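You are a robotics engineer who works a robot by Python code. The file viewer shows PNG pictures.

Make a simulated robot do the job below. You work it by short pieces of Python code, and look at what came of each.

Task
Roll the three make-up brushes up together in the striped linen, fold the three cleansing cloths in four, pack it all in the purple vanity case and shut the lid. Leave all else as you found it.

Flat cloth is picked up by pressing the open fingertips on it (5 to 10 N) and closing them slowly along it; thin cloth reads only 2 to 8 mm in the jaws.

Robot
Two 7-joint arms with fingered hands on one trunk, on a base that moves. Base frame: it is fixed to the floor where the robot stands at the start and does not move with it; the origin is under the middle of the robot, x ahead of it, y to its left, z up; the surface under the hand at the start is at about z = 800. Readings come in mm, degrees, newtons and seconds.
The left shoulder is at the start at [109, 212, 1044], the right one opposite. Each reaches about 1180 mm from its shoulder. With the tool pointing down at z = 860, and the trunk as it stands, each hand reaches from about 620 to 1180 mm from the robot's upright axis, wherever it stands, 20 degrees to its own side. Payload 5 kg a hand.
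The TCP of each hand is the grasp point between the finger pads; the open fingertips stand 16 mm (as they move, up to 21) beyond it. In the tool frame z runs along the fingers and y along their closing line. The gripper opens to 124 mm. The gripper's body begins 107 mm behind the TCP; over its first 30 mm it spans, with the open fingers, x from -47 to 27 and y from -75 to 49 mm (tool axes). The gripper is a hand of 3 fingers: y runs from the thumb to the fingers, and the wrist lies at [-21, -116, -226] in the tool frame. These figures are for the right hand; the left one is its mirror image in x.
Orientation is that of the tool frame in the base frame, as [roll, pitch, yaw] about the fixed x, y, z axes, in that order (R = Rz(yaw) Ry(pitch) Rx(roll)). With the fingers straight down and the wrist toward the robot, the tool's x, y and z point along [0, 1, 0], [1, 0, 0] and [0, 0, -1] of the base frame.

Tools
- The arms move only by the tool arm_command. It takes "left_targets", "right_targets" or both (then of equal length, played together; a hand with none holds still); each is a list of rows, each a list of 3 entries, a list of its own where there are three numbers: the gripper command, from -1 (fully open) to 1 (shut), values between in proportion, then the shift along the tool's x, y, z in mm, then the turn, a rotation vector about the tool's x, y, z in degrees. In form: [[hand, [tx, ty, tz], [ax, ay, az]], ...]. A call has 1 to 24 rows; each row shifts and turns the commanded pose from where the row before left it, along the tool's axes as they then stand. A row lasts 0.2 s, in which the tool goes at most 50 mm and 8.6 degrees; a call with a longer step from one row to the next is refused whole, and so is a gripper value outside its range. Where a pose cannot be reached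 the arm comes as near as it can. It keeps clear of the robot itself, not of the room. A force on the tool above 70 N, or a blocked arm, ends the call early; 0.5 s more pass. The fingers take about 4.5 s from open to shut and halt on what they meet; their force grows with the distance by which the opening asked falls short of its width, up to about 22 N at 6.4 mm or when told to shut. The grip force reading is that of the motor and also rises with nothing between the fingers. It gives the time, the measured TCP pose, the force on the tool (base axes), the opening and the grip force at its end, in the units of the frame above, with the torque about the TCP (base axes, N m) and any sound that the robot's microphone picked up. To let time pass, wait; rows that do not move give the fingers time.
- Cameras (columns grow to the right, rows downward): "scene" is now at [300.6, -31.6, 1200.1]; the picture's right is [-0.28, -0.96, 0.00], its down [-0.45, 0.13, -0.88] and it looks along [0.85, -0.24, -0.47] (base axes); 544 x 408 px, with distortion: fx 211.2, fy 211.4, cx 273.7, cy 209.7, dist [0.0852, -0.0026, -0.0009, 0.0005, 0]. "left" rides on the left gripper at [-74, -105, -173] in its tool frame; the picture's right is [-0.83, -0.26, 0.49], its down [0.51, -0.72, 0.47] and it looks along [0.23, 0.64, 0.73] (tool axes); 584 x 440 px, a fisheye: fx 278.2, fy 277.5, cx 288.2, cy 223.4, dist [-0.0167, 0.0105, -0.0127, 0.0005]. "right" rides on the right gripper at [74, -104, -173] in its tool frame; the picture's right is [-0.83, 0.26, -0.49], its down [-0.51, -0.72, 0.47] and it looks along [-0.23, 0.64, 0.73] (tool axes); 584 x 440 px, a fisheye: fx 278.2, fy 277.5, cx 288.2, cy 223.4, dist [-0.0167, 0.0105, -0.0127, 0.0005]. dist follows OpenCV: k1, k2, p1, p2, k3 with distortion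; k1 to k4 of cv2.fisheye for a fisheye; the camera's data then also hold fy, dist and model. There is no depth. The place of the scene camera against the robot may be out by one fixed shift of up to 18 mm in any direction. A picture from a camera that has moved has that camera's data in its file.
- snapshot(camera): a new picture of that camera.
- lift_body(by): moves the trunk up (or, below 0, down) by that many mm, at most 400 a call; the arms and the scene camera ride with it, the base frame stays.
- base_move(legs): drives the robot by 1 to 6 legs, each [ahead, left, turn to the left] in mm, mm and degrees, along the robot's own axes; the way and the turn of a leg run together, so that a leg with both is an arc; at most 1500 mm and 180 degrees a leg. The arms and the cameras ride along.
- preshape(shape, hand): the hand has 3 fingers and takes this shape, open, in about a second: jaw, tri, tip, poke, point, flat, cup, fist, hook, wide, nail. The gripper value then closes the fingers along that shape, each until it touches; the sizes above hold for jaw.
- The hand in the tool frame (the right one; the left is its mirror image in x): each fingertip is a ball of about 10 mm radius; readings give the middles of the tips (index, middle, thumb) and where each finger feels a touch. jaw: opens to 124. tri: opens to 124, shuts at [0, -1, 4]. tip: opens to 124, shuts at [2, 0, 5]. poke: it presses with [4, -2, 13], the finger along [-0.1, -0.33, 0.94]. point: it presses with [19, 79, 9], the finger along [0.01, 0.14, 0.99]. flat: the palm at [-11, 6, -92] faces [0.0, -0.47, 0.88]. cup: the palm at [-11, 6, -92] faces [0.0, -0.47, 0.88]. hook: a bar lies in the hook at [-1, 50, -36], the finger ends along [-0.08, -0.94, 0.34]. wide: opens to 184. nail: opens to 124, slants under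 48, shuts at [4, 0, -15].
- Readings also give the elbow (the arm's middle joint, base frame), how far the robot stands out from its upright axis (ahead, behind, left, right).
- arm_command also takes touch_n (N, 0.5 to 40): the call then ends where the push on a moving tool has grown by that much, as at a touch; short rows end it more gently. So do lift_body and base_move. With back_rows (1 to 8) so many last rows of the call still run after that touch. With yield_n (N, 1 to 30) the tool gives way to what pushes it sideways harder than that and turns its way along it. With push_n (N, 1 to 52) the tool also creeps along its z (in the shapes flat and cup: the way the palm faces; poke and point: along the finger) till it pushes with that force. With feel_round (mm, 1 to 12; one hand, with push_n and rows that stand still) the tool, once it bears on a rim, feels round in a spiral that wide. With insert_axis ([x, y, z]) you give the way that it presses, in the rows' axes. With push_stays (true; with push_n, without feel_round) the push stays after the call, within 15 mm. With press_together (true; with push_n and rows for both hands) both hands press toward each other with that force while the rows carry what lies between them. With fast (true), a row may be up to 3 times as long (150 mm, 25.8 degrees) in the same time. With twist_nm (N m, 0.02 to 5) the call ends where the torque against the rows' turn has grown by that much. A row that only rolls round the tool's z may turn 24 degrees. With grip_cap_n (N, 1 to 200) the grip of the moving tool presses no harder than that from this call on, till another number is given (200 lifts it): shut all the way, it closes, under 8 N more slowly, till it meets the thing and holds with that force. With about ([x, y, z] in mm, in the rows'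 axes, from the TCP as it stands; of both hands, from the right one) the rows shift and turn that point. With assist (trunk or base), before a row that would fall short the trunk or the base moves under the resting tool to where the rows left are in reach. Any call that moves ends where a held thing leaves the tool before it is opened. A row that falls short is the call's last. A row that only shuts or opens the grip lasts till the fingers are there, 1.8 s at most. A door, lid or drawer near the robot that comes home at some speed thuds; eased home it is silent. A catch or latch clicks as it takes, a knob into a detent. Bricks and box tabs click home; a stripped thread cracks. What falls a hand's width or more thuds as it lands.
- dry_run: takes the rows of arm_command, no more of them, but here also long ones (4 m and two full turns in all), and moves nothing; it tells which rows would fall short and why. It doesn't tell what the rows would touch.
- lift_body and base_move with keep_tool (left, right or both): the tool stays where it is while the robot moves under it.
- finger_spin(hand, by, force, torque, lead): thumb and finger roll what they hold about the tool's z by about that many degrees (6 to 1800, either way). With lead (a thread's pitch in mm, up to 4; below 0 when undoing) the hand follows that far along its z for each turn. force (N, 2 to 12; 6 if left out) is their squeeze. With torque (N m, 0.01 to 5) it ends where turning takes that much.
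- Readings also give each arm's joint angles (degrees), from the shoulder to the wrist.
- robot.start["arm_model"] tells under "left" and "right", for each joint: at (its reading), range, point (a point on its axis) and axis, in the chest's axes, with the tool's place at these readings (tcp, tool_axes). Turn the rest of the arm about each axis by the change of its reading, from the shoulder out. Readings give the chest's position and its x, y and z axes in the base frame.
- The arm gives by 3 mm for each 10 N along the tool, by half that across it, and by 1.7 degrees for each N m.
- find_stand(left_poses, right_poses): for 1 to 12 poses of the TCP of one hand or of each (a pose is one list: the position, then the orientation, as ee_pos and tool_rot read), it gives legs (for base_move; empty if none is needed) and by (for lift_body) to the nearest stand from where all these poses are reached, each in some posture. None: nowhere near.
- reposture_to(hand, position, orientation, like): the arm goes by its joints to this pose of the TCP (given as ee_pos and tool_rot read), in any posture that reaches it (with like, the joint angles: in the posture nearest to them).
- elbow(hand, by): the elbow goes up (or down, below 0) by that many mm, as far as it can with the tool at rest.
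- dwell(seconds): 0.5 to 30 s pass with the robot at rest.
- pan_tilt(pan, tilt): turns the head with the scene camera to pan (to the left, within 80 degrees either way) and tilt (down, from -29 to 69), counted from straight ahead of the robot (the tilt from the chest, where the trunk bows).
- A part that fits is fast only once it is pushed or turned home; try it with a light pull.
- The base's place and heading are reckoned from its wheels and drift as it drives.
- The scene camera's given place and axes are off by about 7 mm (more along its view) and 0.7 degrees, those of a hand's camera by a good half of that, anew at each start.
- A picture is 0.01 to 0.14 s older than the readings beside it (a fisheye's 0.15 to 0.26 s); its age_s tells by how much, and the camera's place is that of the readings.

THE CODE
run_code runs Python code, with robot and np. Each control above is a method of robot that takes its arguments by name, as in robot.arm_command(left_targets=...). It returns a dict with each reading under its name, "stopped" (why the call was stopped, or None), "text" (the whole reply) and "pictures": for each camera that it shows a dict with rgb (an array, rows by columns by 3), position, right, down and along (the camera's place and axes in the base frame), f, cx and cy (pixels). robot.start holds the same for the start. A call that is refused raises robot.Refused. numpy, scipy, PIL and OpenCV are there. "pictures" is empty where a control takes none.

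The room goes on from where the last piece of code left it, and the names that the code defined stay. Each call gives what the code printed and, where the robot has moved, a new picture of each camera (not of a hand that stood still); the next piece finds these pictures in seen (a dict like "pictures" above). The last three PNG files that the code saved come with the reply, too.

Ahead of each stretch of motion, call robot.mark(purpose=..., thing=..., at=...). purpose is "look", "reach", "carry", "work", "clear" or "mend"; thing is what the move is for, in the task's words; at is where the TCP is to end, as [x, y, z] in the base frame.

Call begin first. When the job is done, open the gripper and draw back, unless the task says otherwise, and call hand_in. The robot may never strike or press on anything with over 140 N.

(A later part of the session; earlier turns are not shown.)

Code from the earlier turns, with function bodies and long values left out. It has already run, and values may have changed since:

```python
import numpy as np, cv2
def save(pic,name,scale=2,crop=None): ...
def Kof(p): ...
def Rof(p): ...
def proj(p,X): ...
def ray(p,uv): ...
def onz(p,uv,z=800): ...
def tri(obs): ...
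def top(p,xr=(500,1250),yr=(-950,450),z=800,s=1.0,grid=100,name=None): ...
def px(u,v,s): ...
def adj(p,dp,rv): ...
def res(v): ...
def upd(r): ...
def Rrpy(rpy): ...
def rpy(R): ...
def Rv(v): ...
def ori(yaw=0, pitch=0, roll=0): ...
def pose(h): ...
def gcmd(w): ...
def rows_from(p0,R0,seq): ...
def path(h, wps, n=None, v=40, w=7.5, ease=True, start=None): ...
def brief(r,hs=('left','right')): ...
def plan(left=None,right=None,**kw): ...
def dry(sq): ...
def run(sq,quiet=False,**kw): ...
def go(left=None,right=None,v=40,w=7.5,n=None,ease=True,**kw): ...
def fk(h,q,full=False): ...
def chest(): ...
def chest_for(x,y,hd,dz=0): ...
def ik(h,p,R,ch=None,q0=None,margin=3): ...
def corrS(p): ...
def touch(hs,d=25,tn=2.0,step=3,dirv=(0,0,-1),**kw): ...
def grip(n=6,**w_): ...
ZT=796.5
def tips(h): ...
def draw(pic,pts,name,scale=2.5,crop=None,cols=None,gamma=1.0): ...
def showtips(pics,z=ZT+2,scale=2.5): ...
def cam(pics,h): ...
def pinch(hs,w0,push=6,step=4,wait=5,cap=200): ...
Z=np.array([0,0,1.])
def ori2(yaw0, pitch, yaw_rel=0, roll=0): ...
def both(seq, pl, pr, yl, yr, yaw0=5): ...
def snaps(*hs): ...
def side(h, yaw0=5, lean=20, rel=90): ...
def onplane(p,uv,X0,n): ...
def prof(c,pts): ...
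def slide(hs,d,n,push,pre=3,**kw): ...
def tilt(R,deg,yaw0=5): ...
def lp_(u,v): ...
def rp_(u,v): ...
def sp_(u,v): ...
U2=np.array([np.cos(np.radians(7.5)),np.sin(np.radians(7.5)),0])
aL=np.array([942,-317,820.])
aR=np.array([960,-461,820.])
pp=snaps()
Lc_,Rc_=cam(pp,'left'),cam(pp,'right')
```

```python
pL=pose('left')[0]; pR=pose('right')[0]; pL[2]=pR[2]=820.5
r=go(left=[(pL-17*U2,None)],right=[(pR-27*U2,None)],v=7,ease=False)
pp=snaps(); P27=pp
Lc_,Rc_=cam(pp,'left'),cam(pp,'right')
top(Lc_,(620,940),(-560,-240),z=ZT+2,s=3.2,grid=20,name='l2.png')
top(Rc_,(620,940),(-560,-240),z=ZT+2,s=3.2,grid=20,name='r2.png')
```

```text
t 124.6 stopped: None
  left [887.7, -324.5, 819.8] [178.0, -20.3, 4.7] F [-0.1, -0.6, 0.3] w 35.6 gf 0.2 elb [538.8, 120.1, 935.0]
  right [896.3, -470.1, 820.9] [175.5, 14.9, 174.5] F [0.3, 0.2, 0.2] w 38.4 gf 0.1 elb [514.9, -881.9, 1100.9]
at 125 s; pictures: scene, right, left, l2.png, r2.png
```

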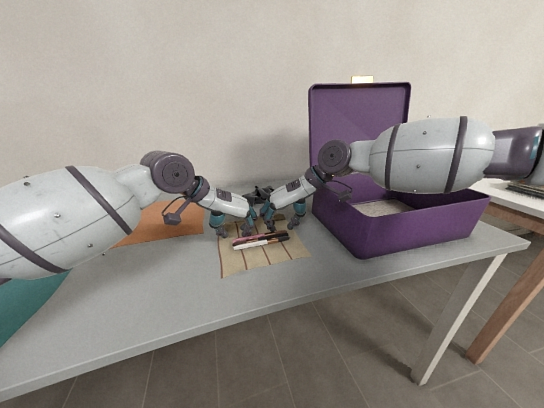

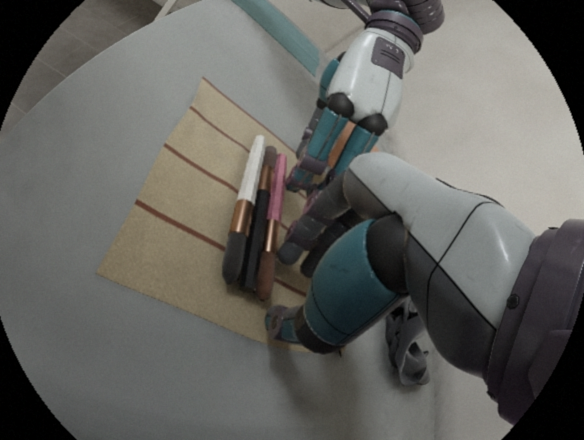

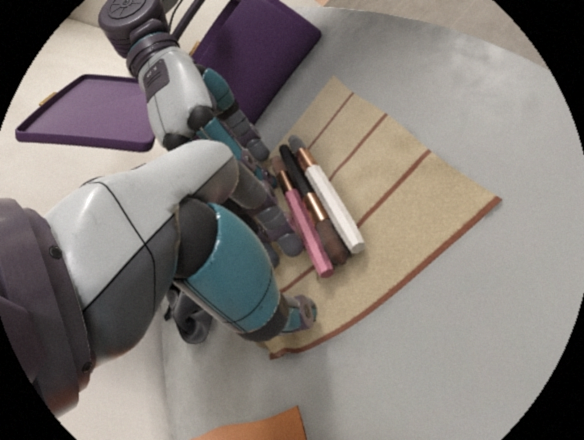

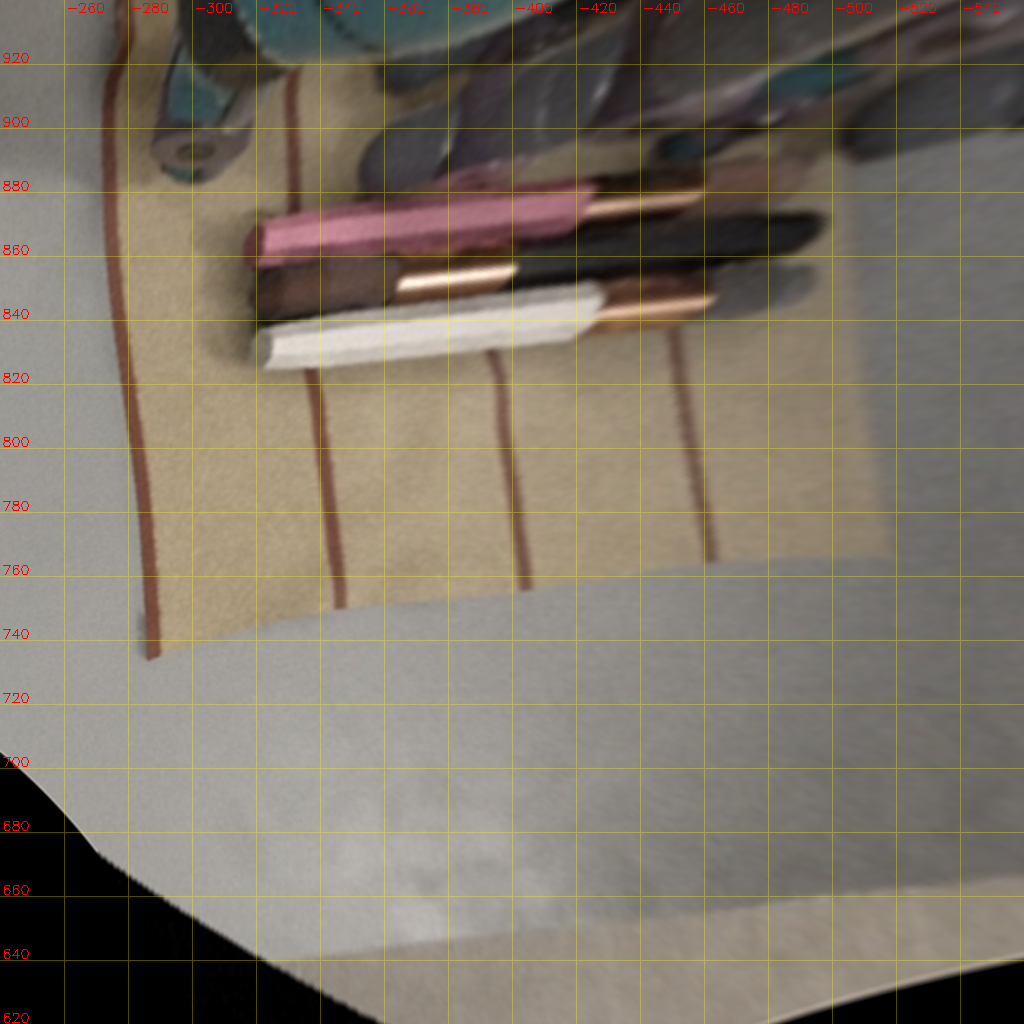

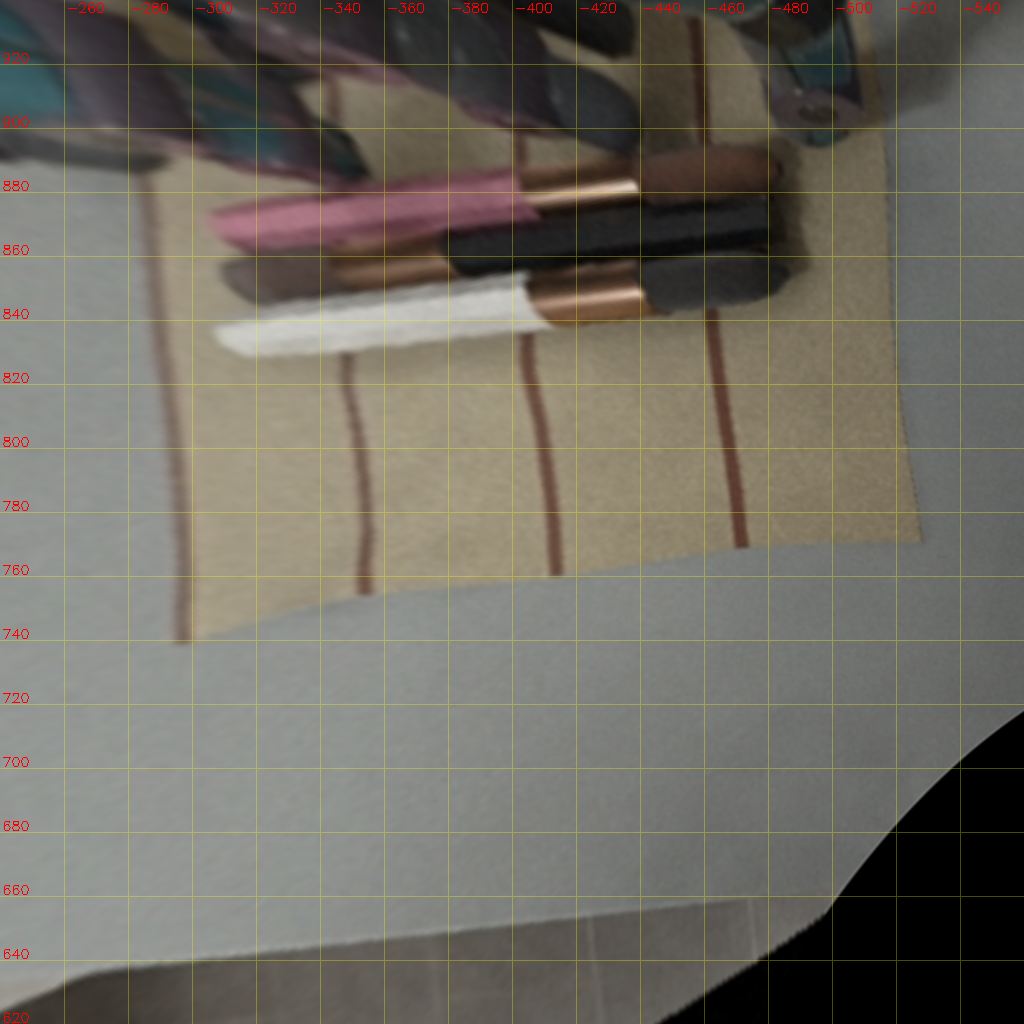

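```python
def egrip(h,pitch,yaw0=6.3,out=6):
    s=1 if h=='right' else -1
    return ori(yaw0,pitch)@Rv([0,s*out,0])
for h in('left','right'): print(h,egrip(h,55)@np.array([74 if h=='right' else -74,-104,-173]),egrip(h,55)@np.array([-21 if h=='right' else 21,-116,-226]))
for st in [(-60,-353,5.4),(-120,-359,5.4),(-160,-363,5.4)]:
    ch=chest_for(*st); print(st)
    for h,y,x in(('left',-318,629),('right',-518,651)):
        q=None
        for p,R in [([x+90,y,880],egrip(h,20)),([x-30,y,800],egrip(h,55)),([x,y,797],egrip(h,55)),([x+70,y,880],egrip(h,15)),([x+130,y,835],egrip(h,-25))]:
            q,e,a,pts=ik(h,p,R,ch,q0=q); print('  ',h,p,q,round(e,1),round(a,1),pts[3],pts[5])
```

```text
left [-199.6  -77.9   17.9] [-252.2   16.9   32.6]
right [-211.8   32.5   17.9] [-242.5  -71.5   32.6]
(-60, -353, 5.4)
   left [719, -318, 880] [ 90.8  18.7 -46.9 118.8  12.  -98.5  55.5] 0.0 0.0 [392.6  32.5 782.9] [ 530.5 -293.8 1049. ]
   left [599, -318, 800] [ 73.4  31.6 -70.1 134.8 -42.5 -82.6  73.4] 0.0 0.0 [257.8 113.6 703.6] [ 347.4 -300.7  832.4]
   left [629, -318, 797] [ 74.9  31.2 -69.  131.3 -40.6 -80.1  74.7] 0.0 0.0 [268.3 111.5 709.5] [ 377.4 -300.7  829.4]
   left [699, -318, 880] [  91.4   18.1  -45.6  119.5   16.5 -103.4   55.8] 0.0 0.0 [397.1  28.  786.6] [ 525.8 -292.1 1064.4]
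   left [759, -318, 835] [ 102.2   10.7  -42.9   83.8   46.6 -112.    51.3] 0.0 0.0 [454.8 -25.6 859. ] [ 743.  -274.8 1085.1]
   right [741, -518, 880] [-55.3 113.1  94.8 123.7  40.6 -58.7  70.6] 0.0 0.0 [ 324.6 -956.4 1033.3] [ 562.4 -582.9 1049.1]
   right [621, -518, 800] [-63.  106.4  64.8 140.4 -41.2 -69.5 115.1] 0.0 0.0 [ 266.8 -985.7  996.5] [ 379.2 -589.8  832.5]
   right [651, -518, 797] [-62.1 108.1  65.7 136.7 -39.6 -67.5 116.2] 0.0 0.0 [ 280.5 -979.2  997.2] [ 409.2 -589.8  829.5]
   right [721, -518, 880] [-38.1 113.5  76.9 124.4  47.8 -57.1  73.2] 0.0 0.0 [ 322.2 -955.7 1088.5] [ 557.7 -581.2 1064.5]
   right [781, -518, 835] [-44.5 131.9  84.2  88.2  90.9 -77.3  42.4] 0.0 0.0 [ 438.2 -851.8 1084.2] [ 775.  -563.8 1085.1]
(-120, -359, 5.4)
   left [719, -318, 880] [ 94.1  18.7 -47.6 110.1  14.  -92.   54.6] 0.0 0.0 [346.9  26.9 804.6] [ 530.5 -293.8 1049. ]
   left [599, -318, 800] [ 75.1  30.7 -65.9 128.4 -38.5 -76.7  74.4] 0.0 0.0 [212.  103.  710.4] [ 347.4 -300.7  832.4]
   left [629, -318, 797] [ 76.6  30.  -65.1 124.6 -37.2 -74.2  75.4] 0.0 0.0 [223.   98.6 715.6] [ 377.4 -300.7  829.4]
   left [699, -318, 880] [ 94.4  18.  -46.1 110.9  18.1 -97.   54.2] 0.0 0.0 [350.   22.3 806.5] [ 525.8 -292.1 1064.4]
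   left [759, -318, 835] [ 104.1    5.2  -37.7   71.    39.2 -109.5   42.1] 0.0 0.0 [409.2 -74.3 873.9] [ 743.1 -274.8 1085.1]
   right [741, -518, 880] [-56.6 118.2  96.5 114.7  42.2 -56.3  66.5] 0.0 0.0 [ 298.6 -938.1 1026.5] [ 562.4 -582.9 1049. ]
   right [621, -518, 800] [-63.  110.2  69.2 133.4 -37.2 -65.5 115.8] 0.0 0.0 [ 235.4 -976.8  993.2] [ 379.2 -589.8  832.5]
   right [651, -518, 797] [-62.4 112.   69.9 129.5 -36.3 -63.3 117. ] 0.0 0.0 [ 249.  -969.1  993.2] [ 409.2 -589.8  829.5]
   right [721, -518, 880] [-40.3 118.3  78.7 115.3  49.7 -54.2  69.7] 0.0 0.0 [ 296.  -937.9 1088.2] [ 557.7 -581.2 1064.5]
   right [781, -518, 835] [-47.1 138.1  87.4  75.6  90.7 -78.5  36.2] 0.0 0.0 [ 409.9 -814.7 1073.1] [ 775.  -563.9 1085.1]
(-160, -363, 5.4)
   left [719, -318, 880] [ 96.4  18.2 -48.3 103.9  15.4 -87.6  53.9] 0.0 0.0 [317.4  20.1 820.2] [ 530.5 -293.8 1049. ]
   left [599, -318, 800] [ 76.4  29.8 -63.6 123.7 -36.4 -72.8  74.8] 0.0 0.0 [183.1  93.6 715. ] [ 347.4 -300.7  832.4]
   left [629, -318, 797] [ 77.9  28.9 -63.1 119.7 -35.4 -70.3  75.8] 0.0 0.0 [194.5  87.7 720. ] [ 377.4 -300.7  829.4]
   left [699, -318, 880] [ 96.3  17.3 -46.3 104.7  19.  -92.8  52.7] 0.0 0.0 [319.4  13.7 819.2] [ 525.8 -292.1 1064.4]
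   left [759, -318, 835] [ 107.9    3.2  -38.3   60.9   38.9 -104.9   38.2] 0.0 0.0 [381.5 -94.  904. ] [ 743.1 -274.8 1085.1]
   right [741, -518, 880] [-56.8 121.6  97.  108.3  43.4 -54.5  63.6] 0.0 0.0 [ 280.6 -923.9 1023.8] [ 562.4 -582.9 1049. ]
   right [621, -518, 800] [-63.  112.8  71.6 128.4 -35.2 -62.7 116.4] 0.0 0.0 [ 214.4 -969.4  990.7] [ 379.2 -589.8  832.5]
   right [651, -518, 797] [-62.5 114.6  72.2 124.3 -34.6 -60.5 117.6] 0.0 0.0 [ 227.9 -960.8  990.2] [ 409.2 -589.8  829.5]
   right [721, -518, 880] [-41.8 121.6  79.9 109.   51.3 -52.3  66.8] 0.0 0.0 [ 278.1 -924.1 1086.4] [ 557.7 -581.2 1064.5]
   right [781, -518, 835] [-48.7 143.   89.7  66.   90.1 -79.5  31.3] 0.0 0.0 [ 390.6 -783.4 1065.4] [ 775.  -563.9 1085.1]
at 125 s; pictures: none, as the robot has not moved
```

```python
robot.mark(purpose="work",thing="striped linen, to the table's edge",at=[772,-337,815])
UT=np.array([np.cos(np.radians(6.3)),np.sin(np.radians(6.3)),0]); WT=np.array([-UT[1],UT[0],0])
pL,RL_=pose('left'); pR,RR_=pose('right')
go(left=[(pL+5*UT-2*Z,None)],right=[(pR+5*UT-2*Z,None)],n=1,quiet=True)
r=slide(['left','right'],{'left':-60*UT,'right':-62*UT},8,3.0,pre=4)
pp=snaps('left','right')
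Lc_,Rc_=cam(pp,'left'),cam(pp,'right')
top(Lc_,(600,900),(-580,-260),z=ZT+2,s=3.2,grid=20,name='l2.png')
top(Rc_,(600,900),(-580,-260),z=ZT+2,s=3.2,grid=20,name='r2.png')
```

```text
t 128.2 stopped: None
  left [837.5, -330.9, 814.0] [177.3, -20.6, 5.3] F [2.0, 1.0, 10.4] w 36.0 gf 0.1 elb [521.9, 141.1, 922.0]
  right [842.5, -475.8, 815.1] [175.9, 15.3, 174.6] F [3.7, 0.7, 9.7] w 37.8 gf 0.0 elb [484.0, -909.0, 1106.0]
at 128 s; pictures: scene, right, left, l2.png, r2.png
```

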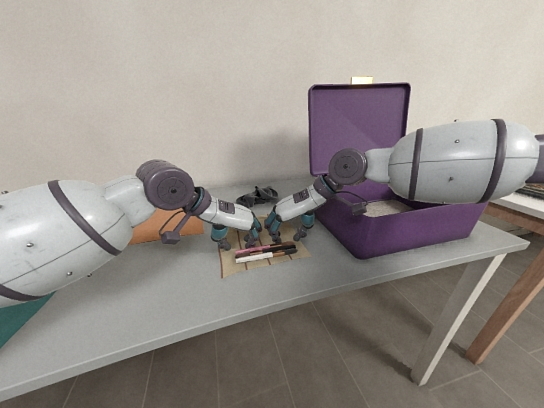

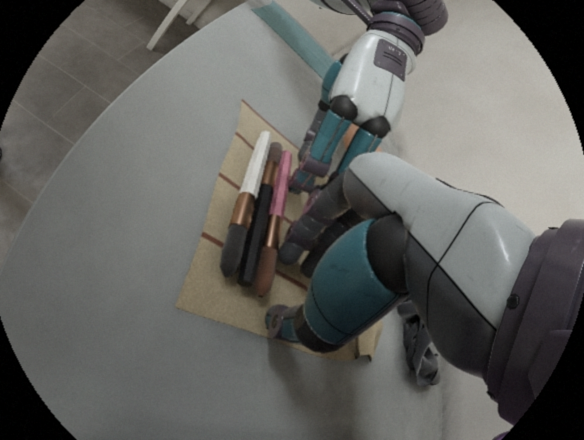

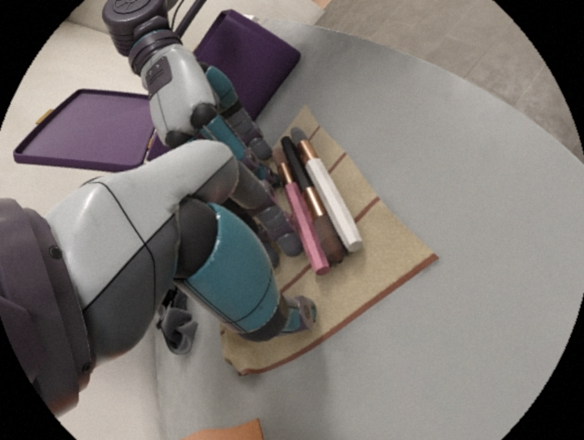

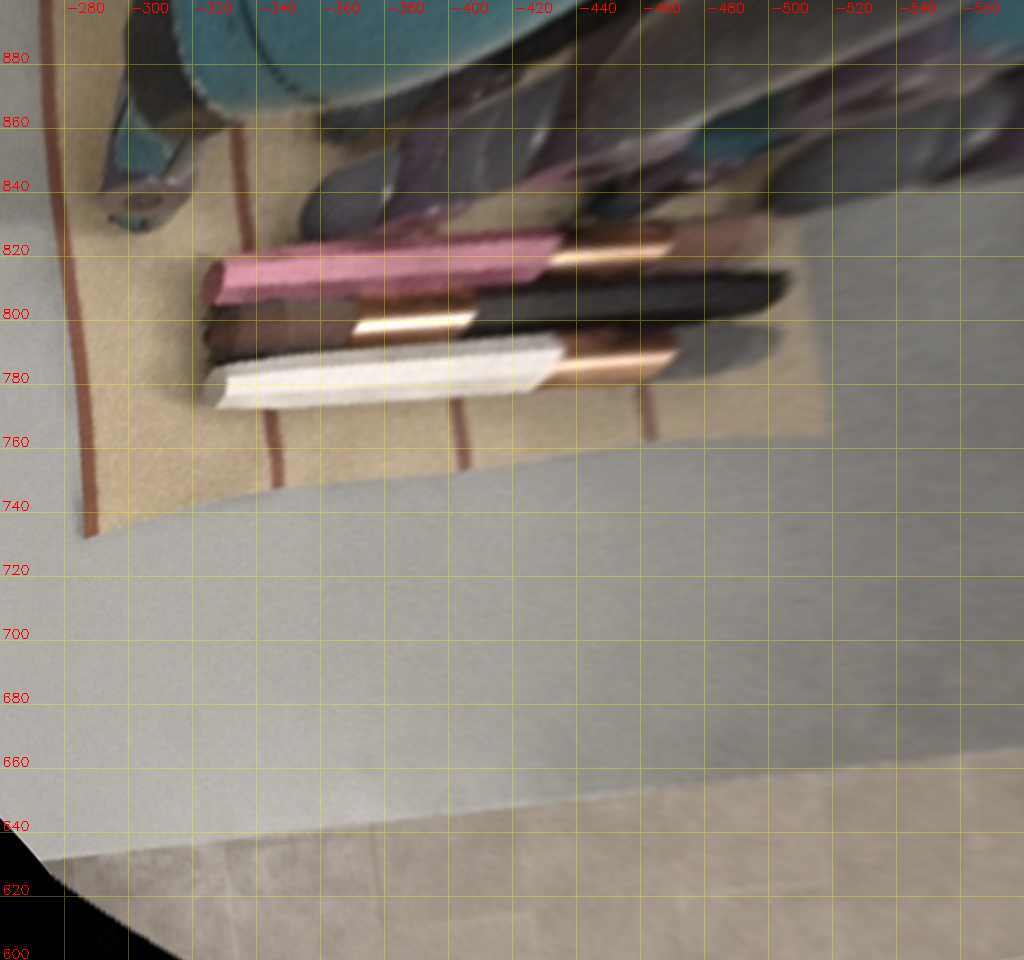

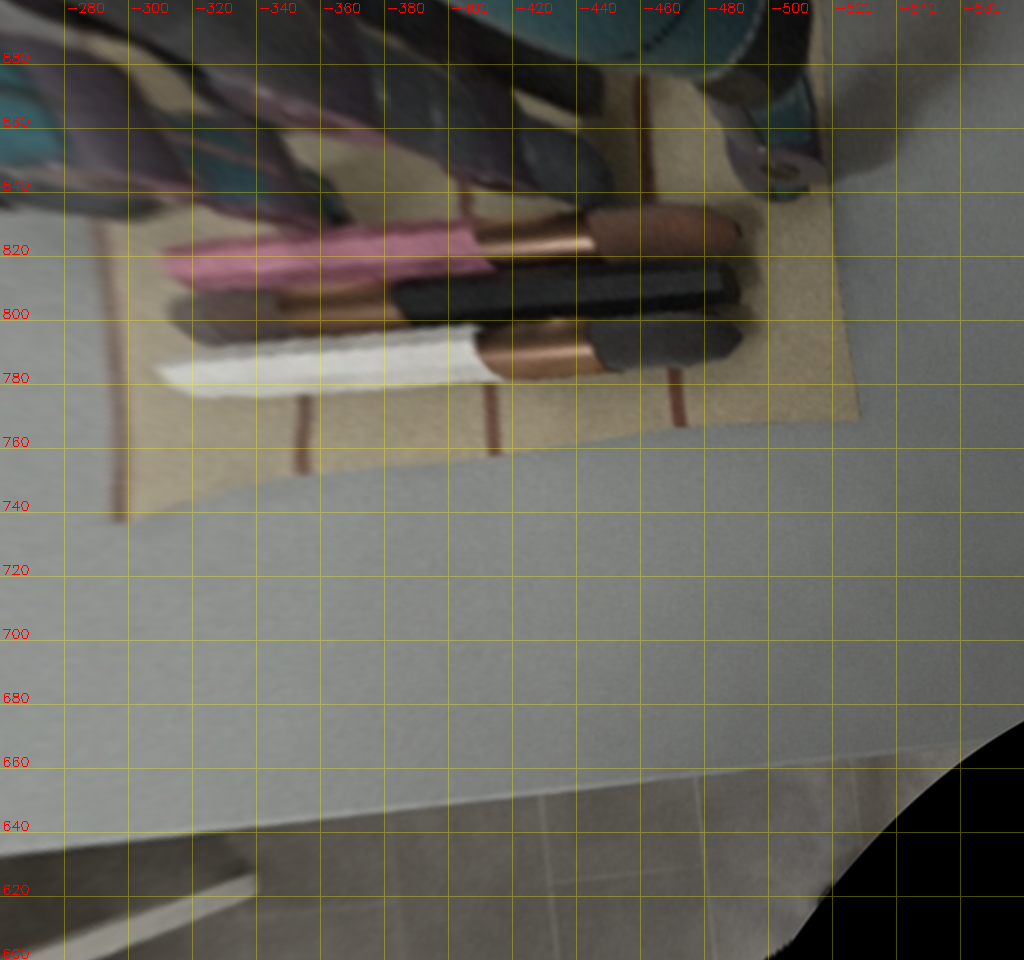

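```python
robot.mark(purpose="mend",thing="three make-up brushes",at=[797,-319,819])
pL,RL_=pose('left'); pR,RR_=pose('right')
RL=ori(6.3-90,5); RR=ori(6.3+90,5)
print(np.array([[-8.5,28,5],[15.5,28,5],[0,-28,3.5]])@RL.T, np.array([[8.5,28,5],[-15.5,28,5],[0,-28,3.5]])@RR.T)
aL=np.array([733,-326,820.]); aR=np.array([750,-488,820.])
sq=plan(left=[(pL+[3,0,22],None),([800,-329,848],side('left',6.3,8)),(aL+[6,0,24],RL),(aL,None)],right=[(pR+[3,0,22],None),([808,-481,848],side('right',6.3,6,87)),(aR+[6,0,24],RR),(aR,None)],v=18,w=5)
dry(sq); r=run(sq,quiet=True)
r=go(left=[(aL+64*UT,None)],right=[(aR+68*UT,None)],v=9,ease=False)
pp=snaps('left','right')
Lc_,Rc_=cam(pp,'left'),cam(pp,'right')
top(Lc_,(620,920),(-580,-260),z=ZT+2,s=3.2,grid=20,name='l2.png')
top(Rc_,(620,920),(-580,-260),z=ZT+2,s=3.2,grid=20,name='r2.png')
```

```text
[[ -5.3 -29.1  -2.5]
 [ 18.5 -26.5  -2.5]
 [ -3.   27.4  -5.9]] [[-11.6  27.2  -2.5]
 [ 12.3  29.9  -2.5]
 [  3.  -27.4  -5.9]]
every row is in reach
left fingertips at the last pose, as now bent (base frame): [[727.0, -354.0, 812.0], [752.0, -352.0, 812.0], [730.0, -297.0, 808.0]]
right fingertips at the last pose, as now bent (base frame): [[738.0, -461.0, 812.0], [761.0, -460.0, 813.0], [752.0, -516.0, 809.0]]
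t 132.7 stopped: None
  left [796.9, -319.0, 819.9] [175.8, 0.4, 6.2] F [0.0, -0.3, 0.2] w 35.5 gf 0.1 elb [522.9, 136.0, 920.0]
  right [818.1, -479.8, 818.3] [174.8, -0.3, -173.5] F [-0.4, -0.1, -0.6] w 37.8 gf 0.1 elb [512.0, -885.0, 1095.1]
at 133 s; pictures: scene, right, left, l2.png, r2.png
```

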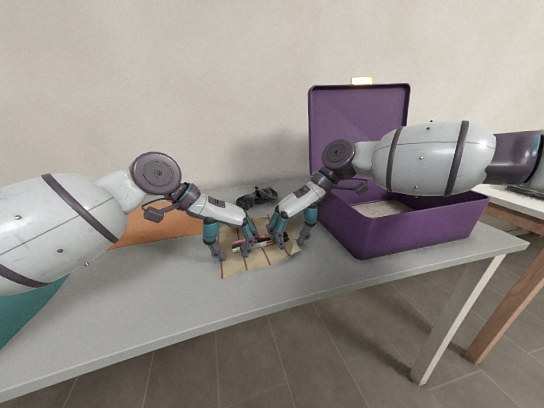

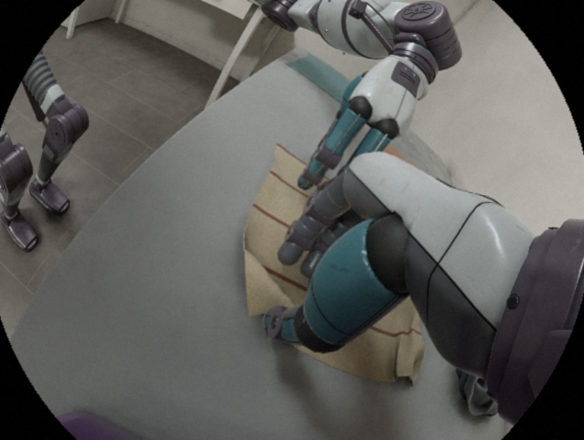

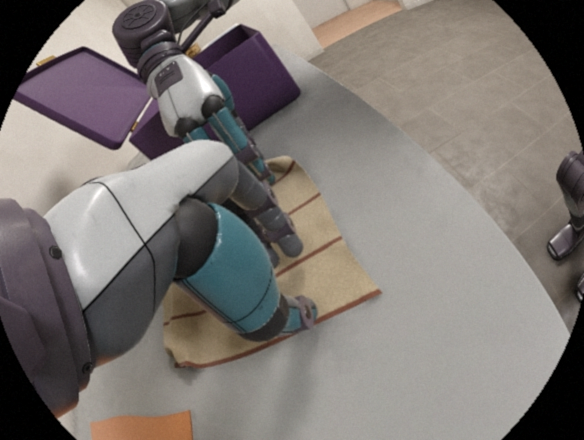

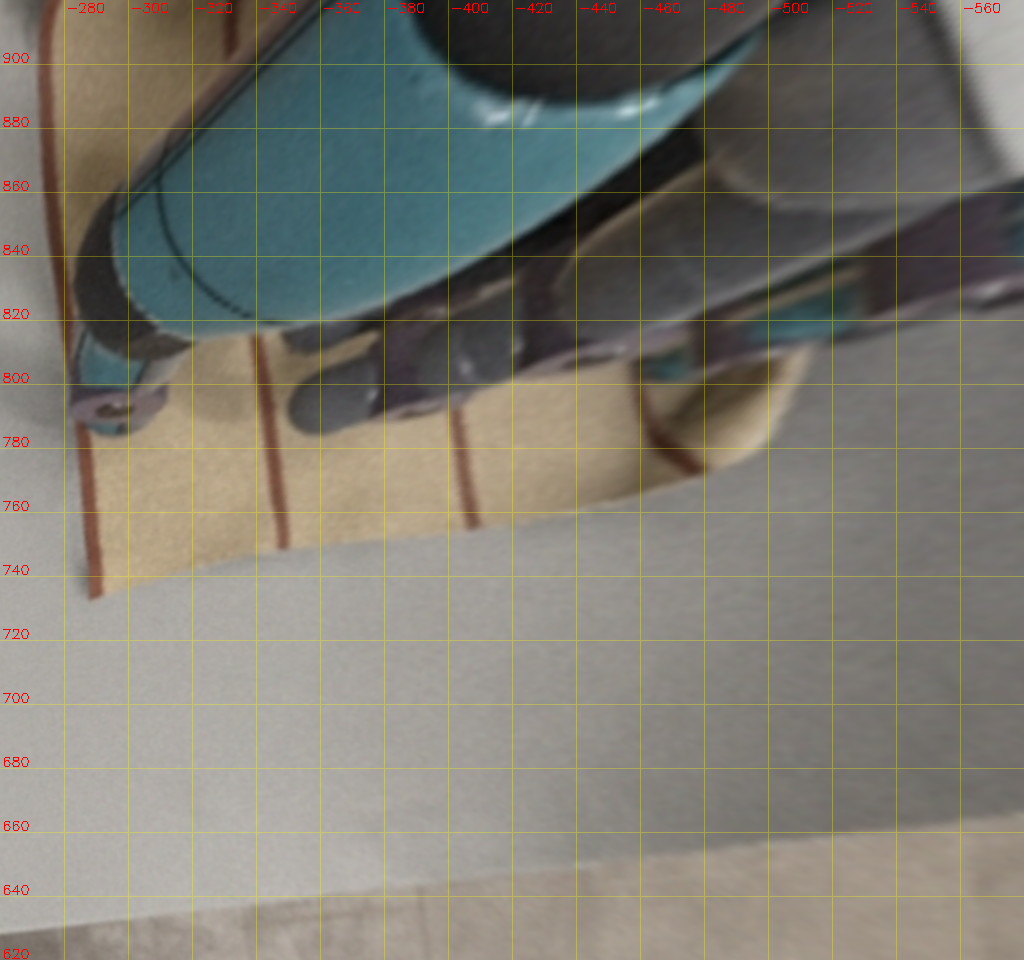

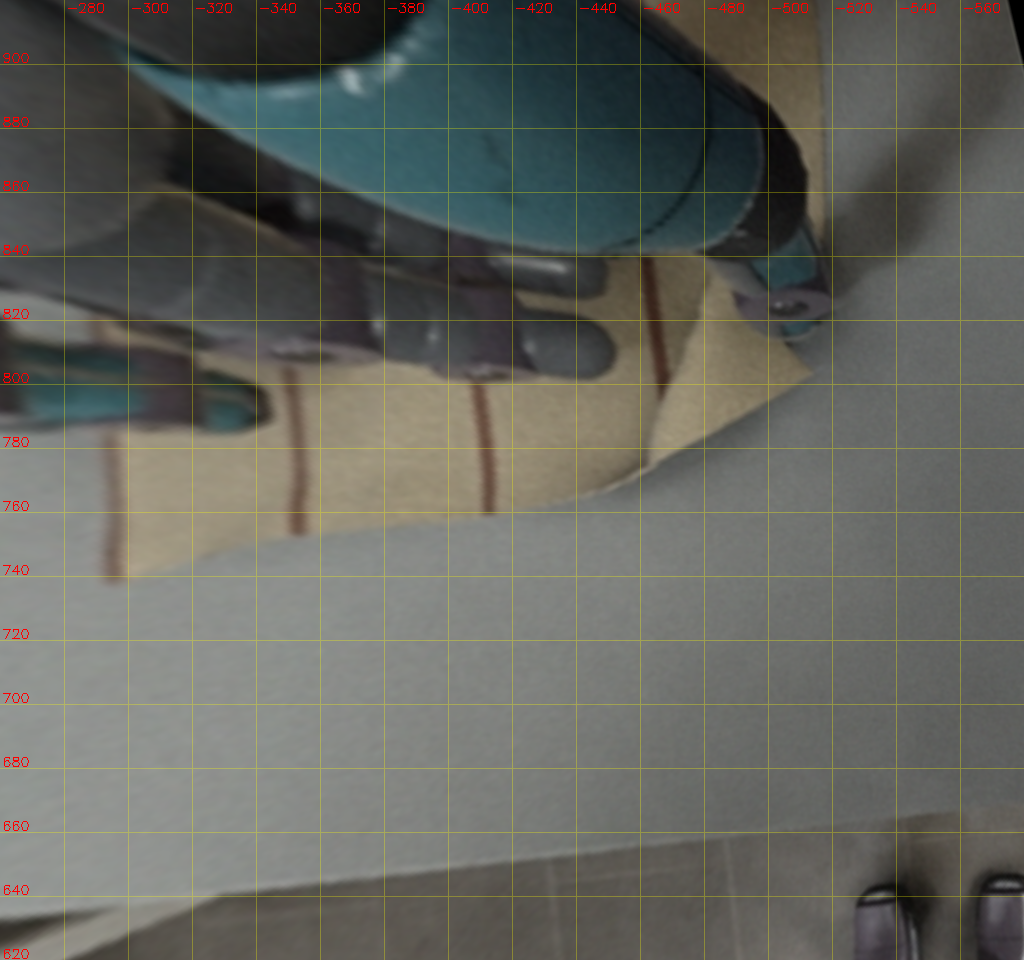

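```python
pp=snaps(); P28=pp
save(pp['right'],'r.png',7,(210,200,380,390)); save(pp['left'],'l.png',7,(220,120,400,340)); save(pp['scene'],'s.png',10,(195,205,325,290))
print(tips('right'))
```

```text
[[ 807.  -452.9  815.7]
 [ 829.6 -450.5  816.7]
 [ 821.4 -508.9  812.5]]
at 133 s; pictures: r.png, l.png, s.png
```

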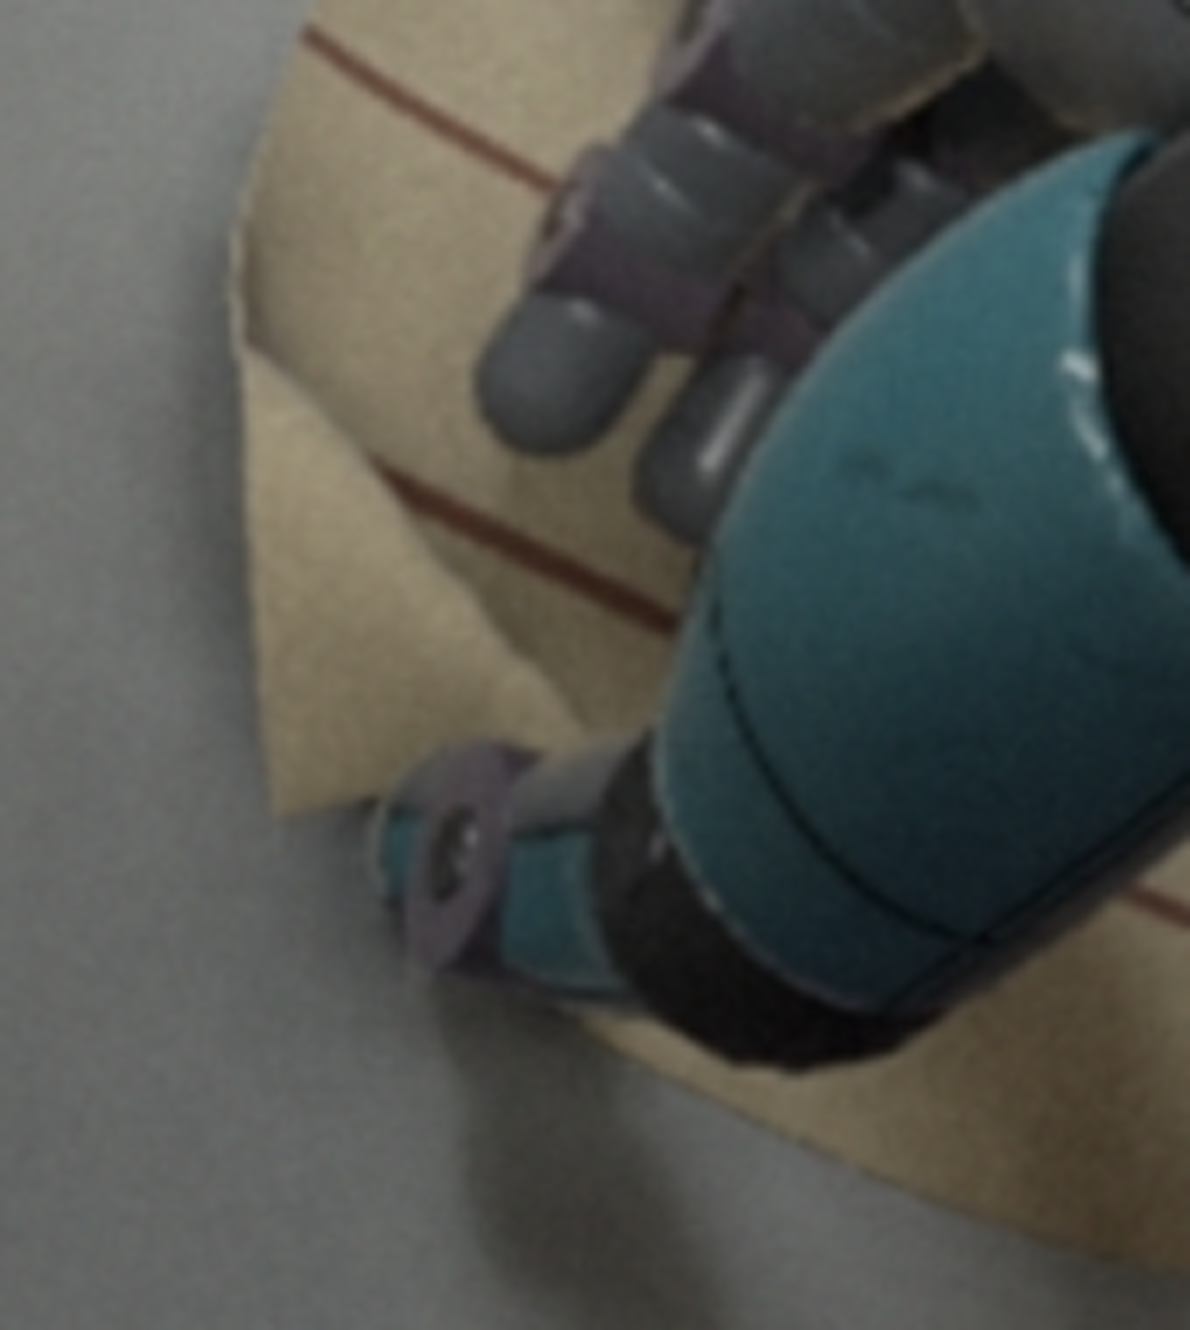

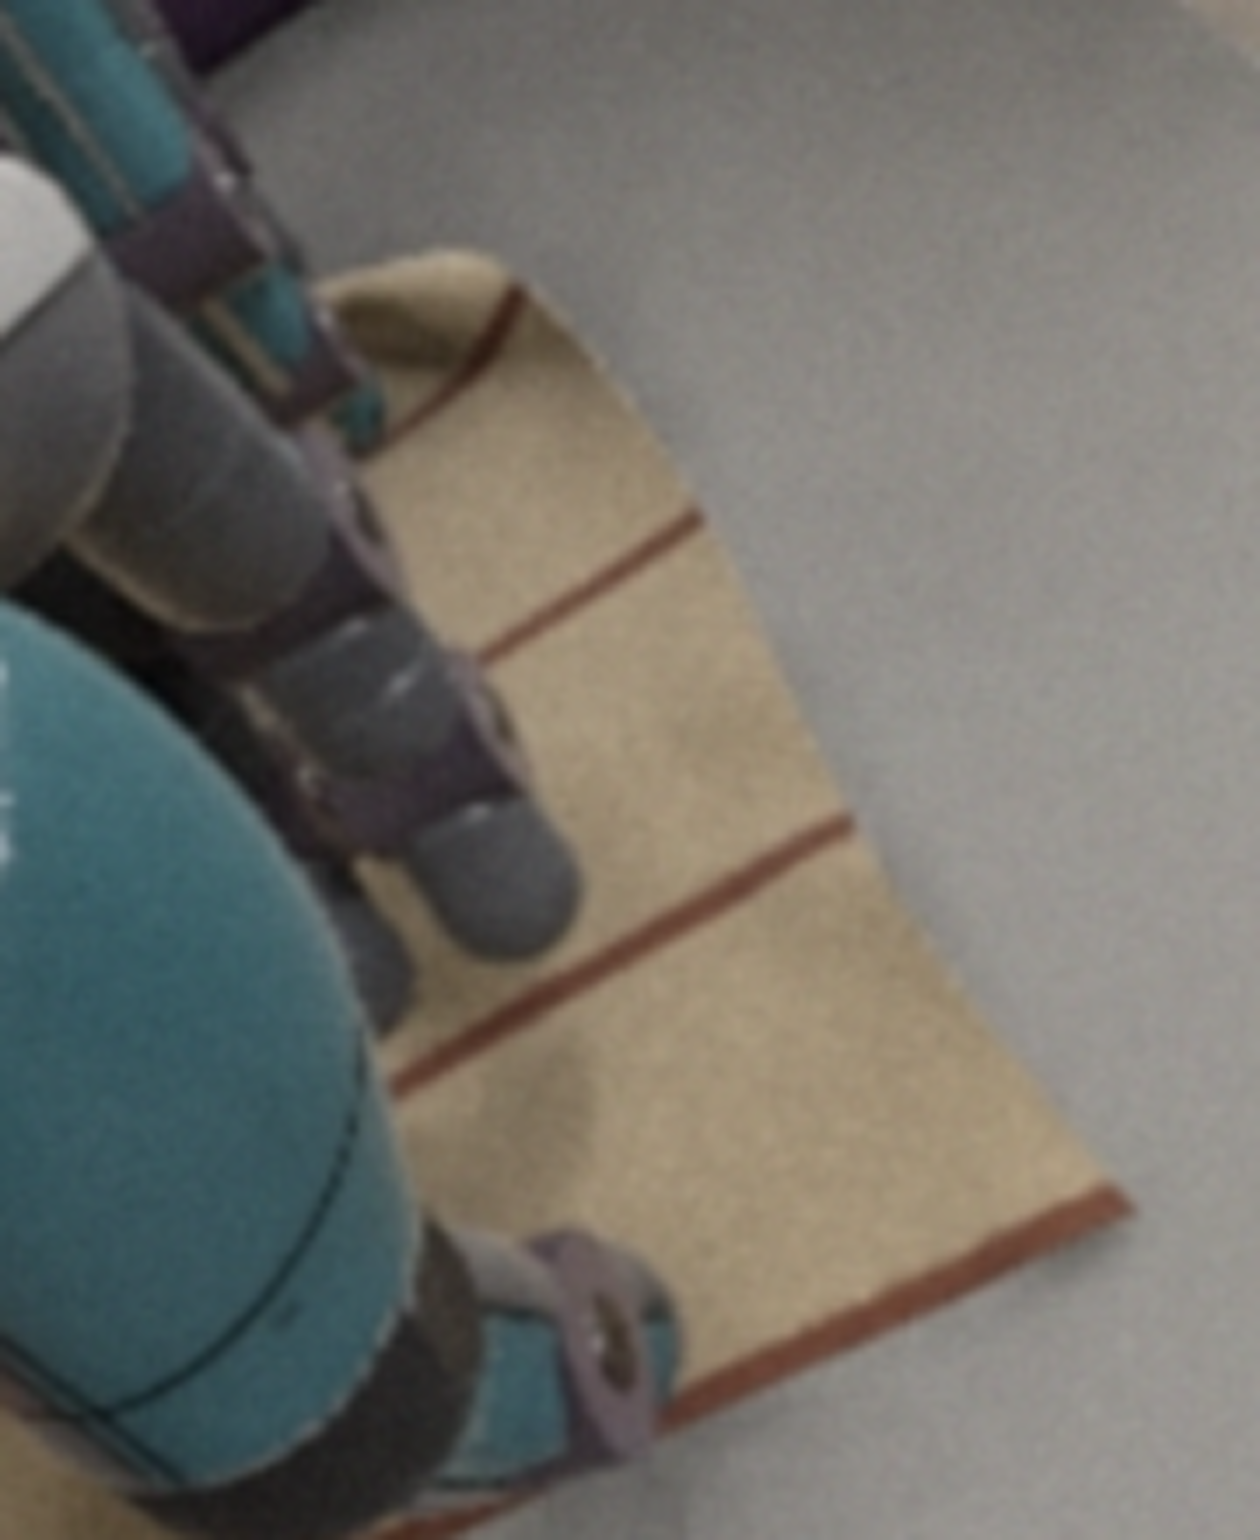

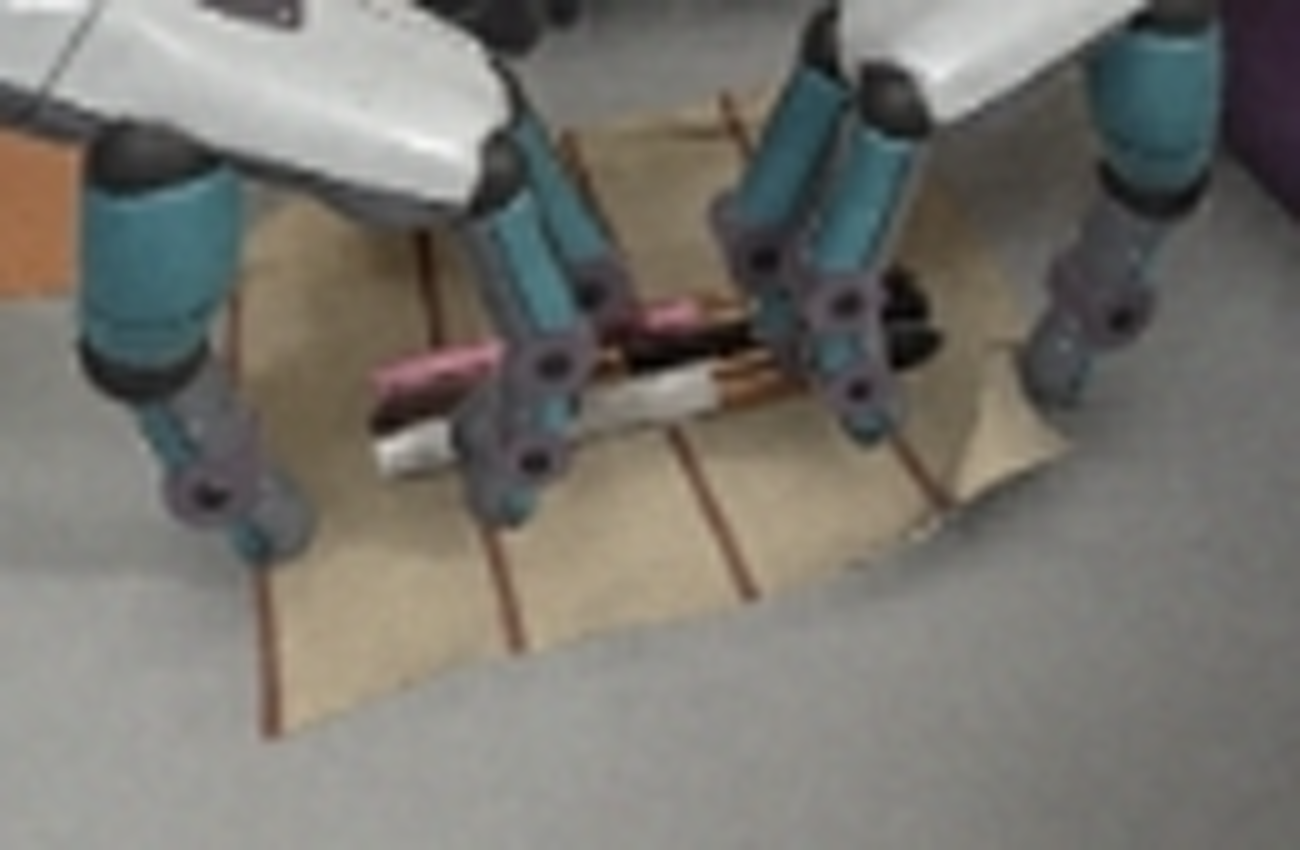

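```python
p=snaps('scene','left','right')
save(p['scene'],'s.png',2)
save(p['left'],'l.png',2)
save(p['right'],'r.png',2)
print(pose('left'),pose('right'))
import inspect
```

```text
(array([ 796.9, -319. ,  819.9]), array([[ 1. ,  0.1,  0. ],
       [ 0.1, -1. , -0.1],
       [-0. ,  0.1, -1. ]])) (array([ 818.1, -479.8,  818.3]), array([[-1. , -0.1, -0. ],
       [-0.1,  1. ,  0.1],
       [ 0. ,  0.1, -1. ]]))
at 133 s; pictures: s.png, l.png, r.png
```

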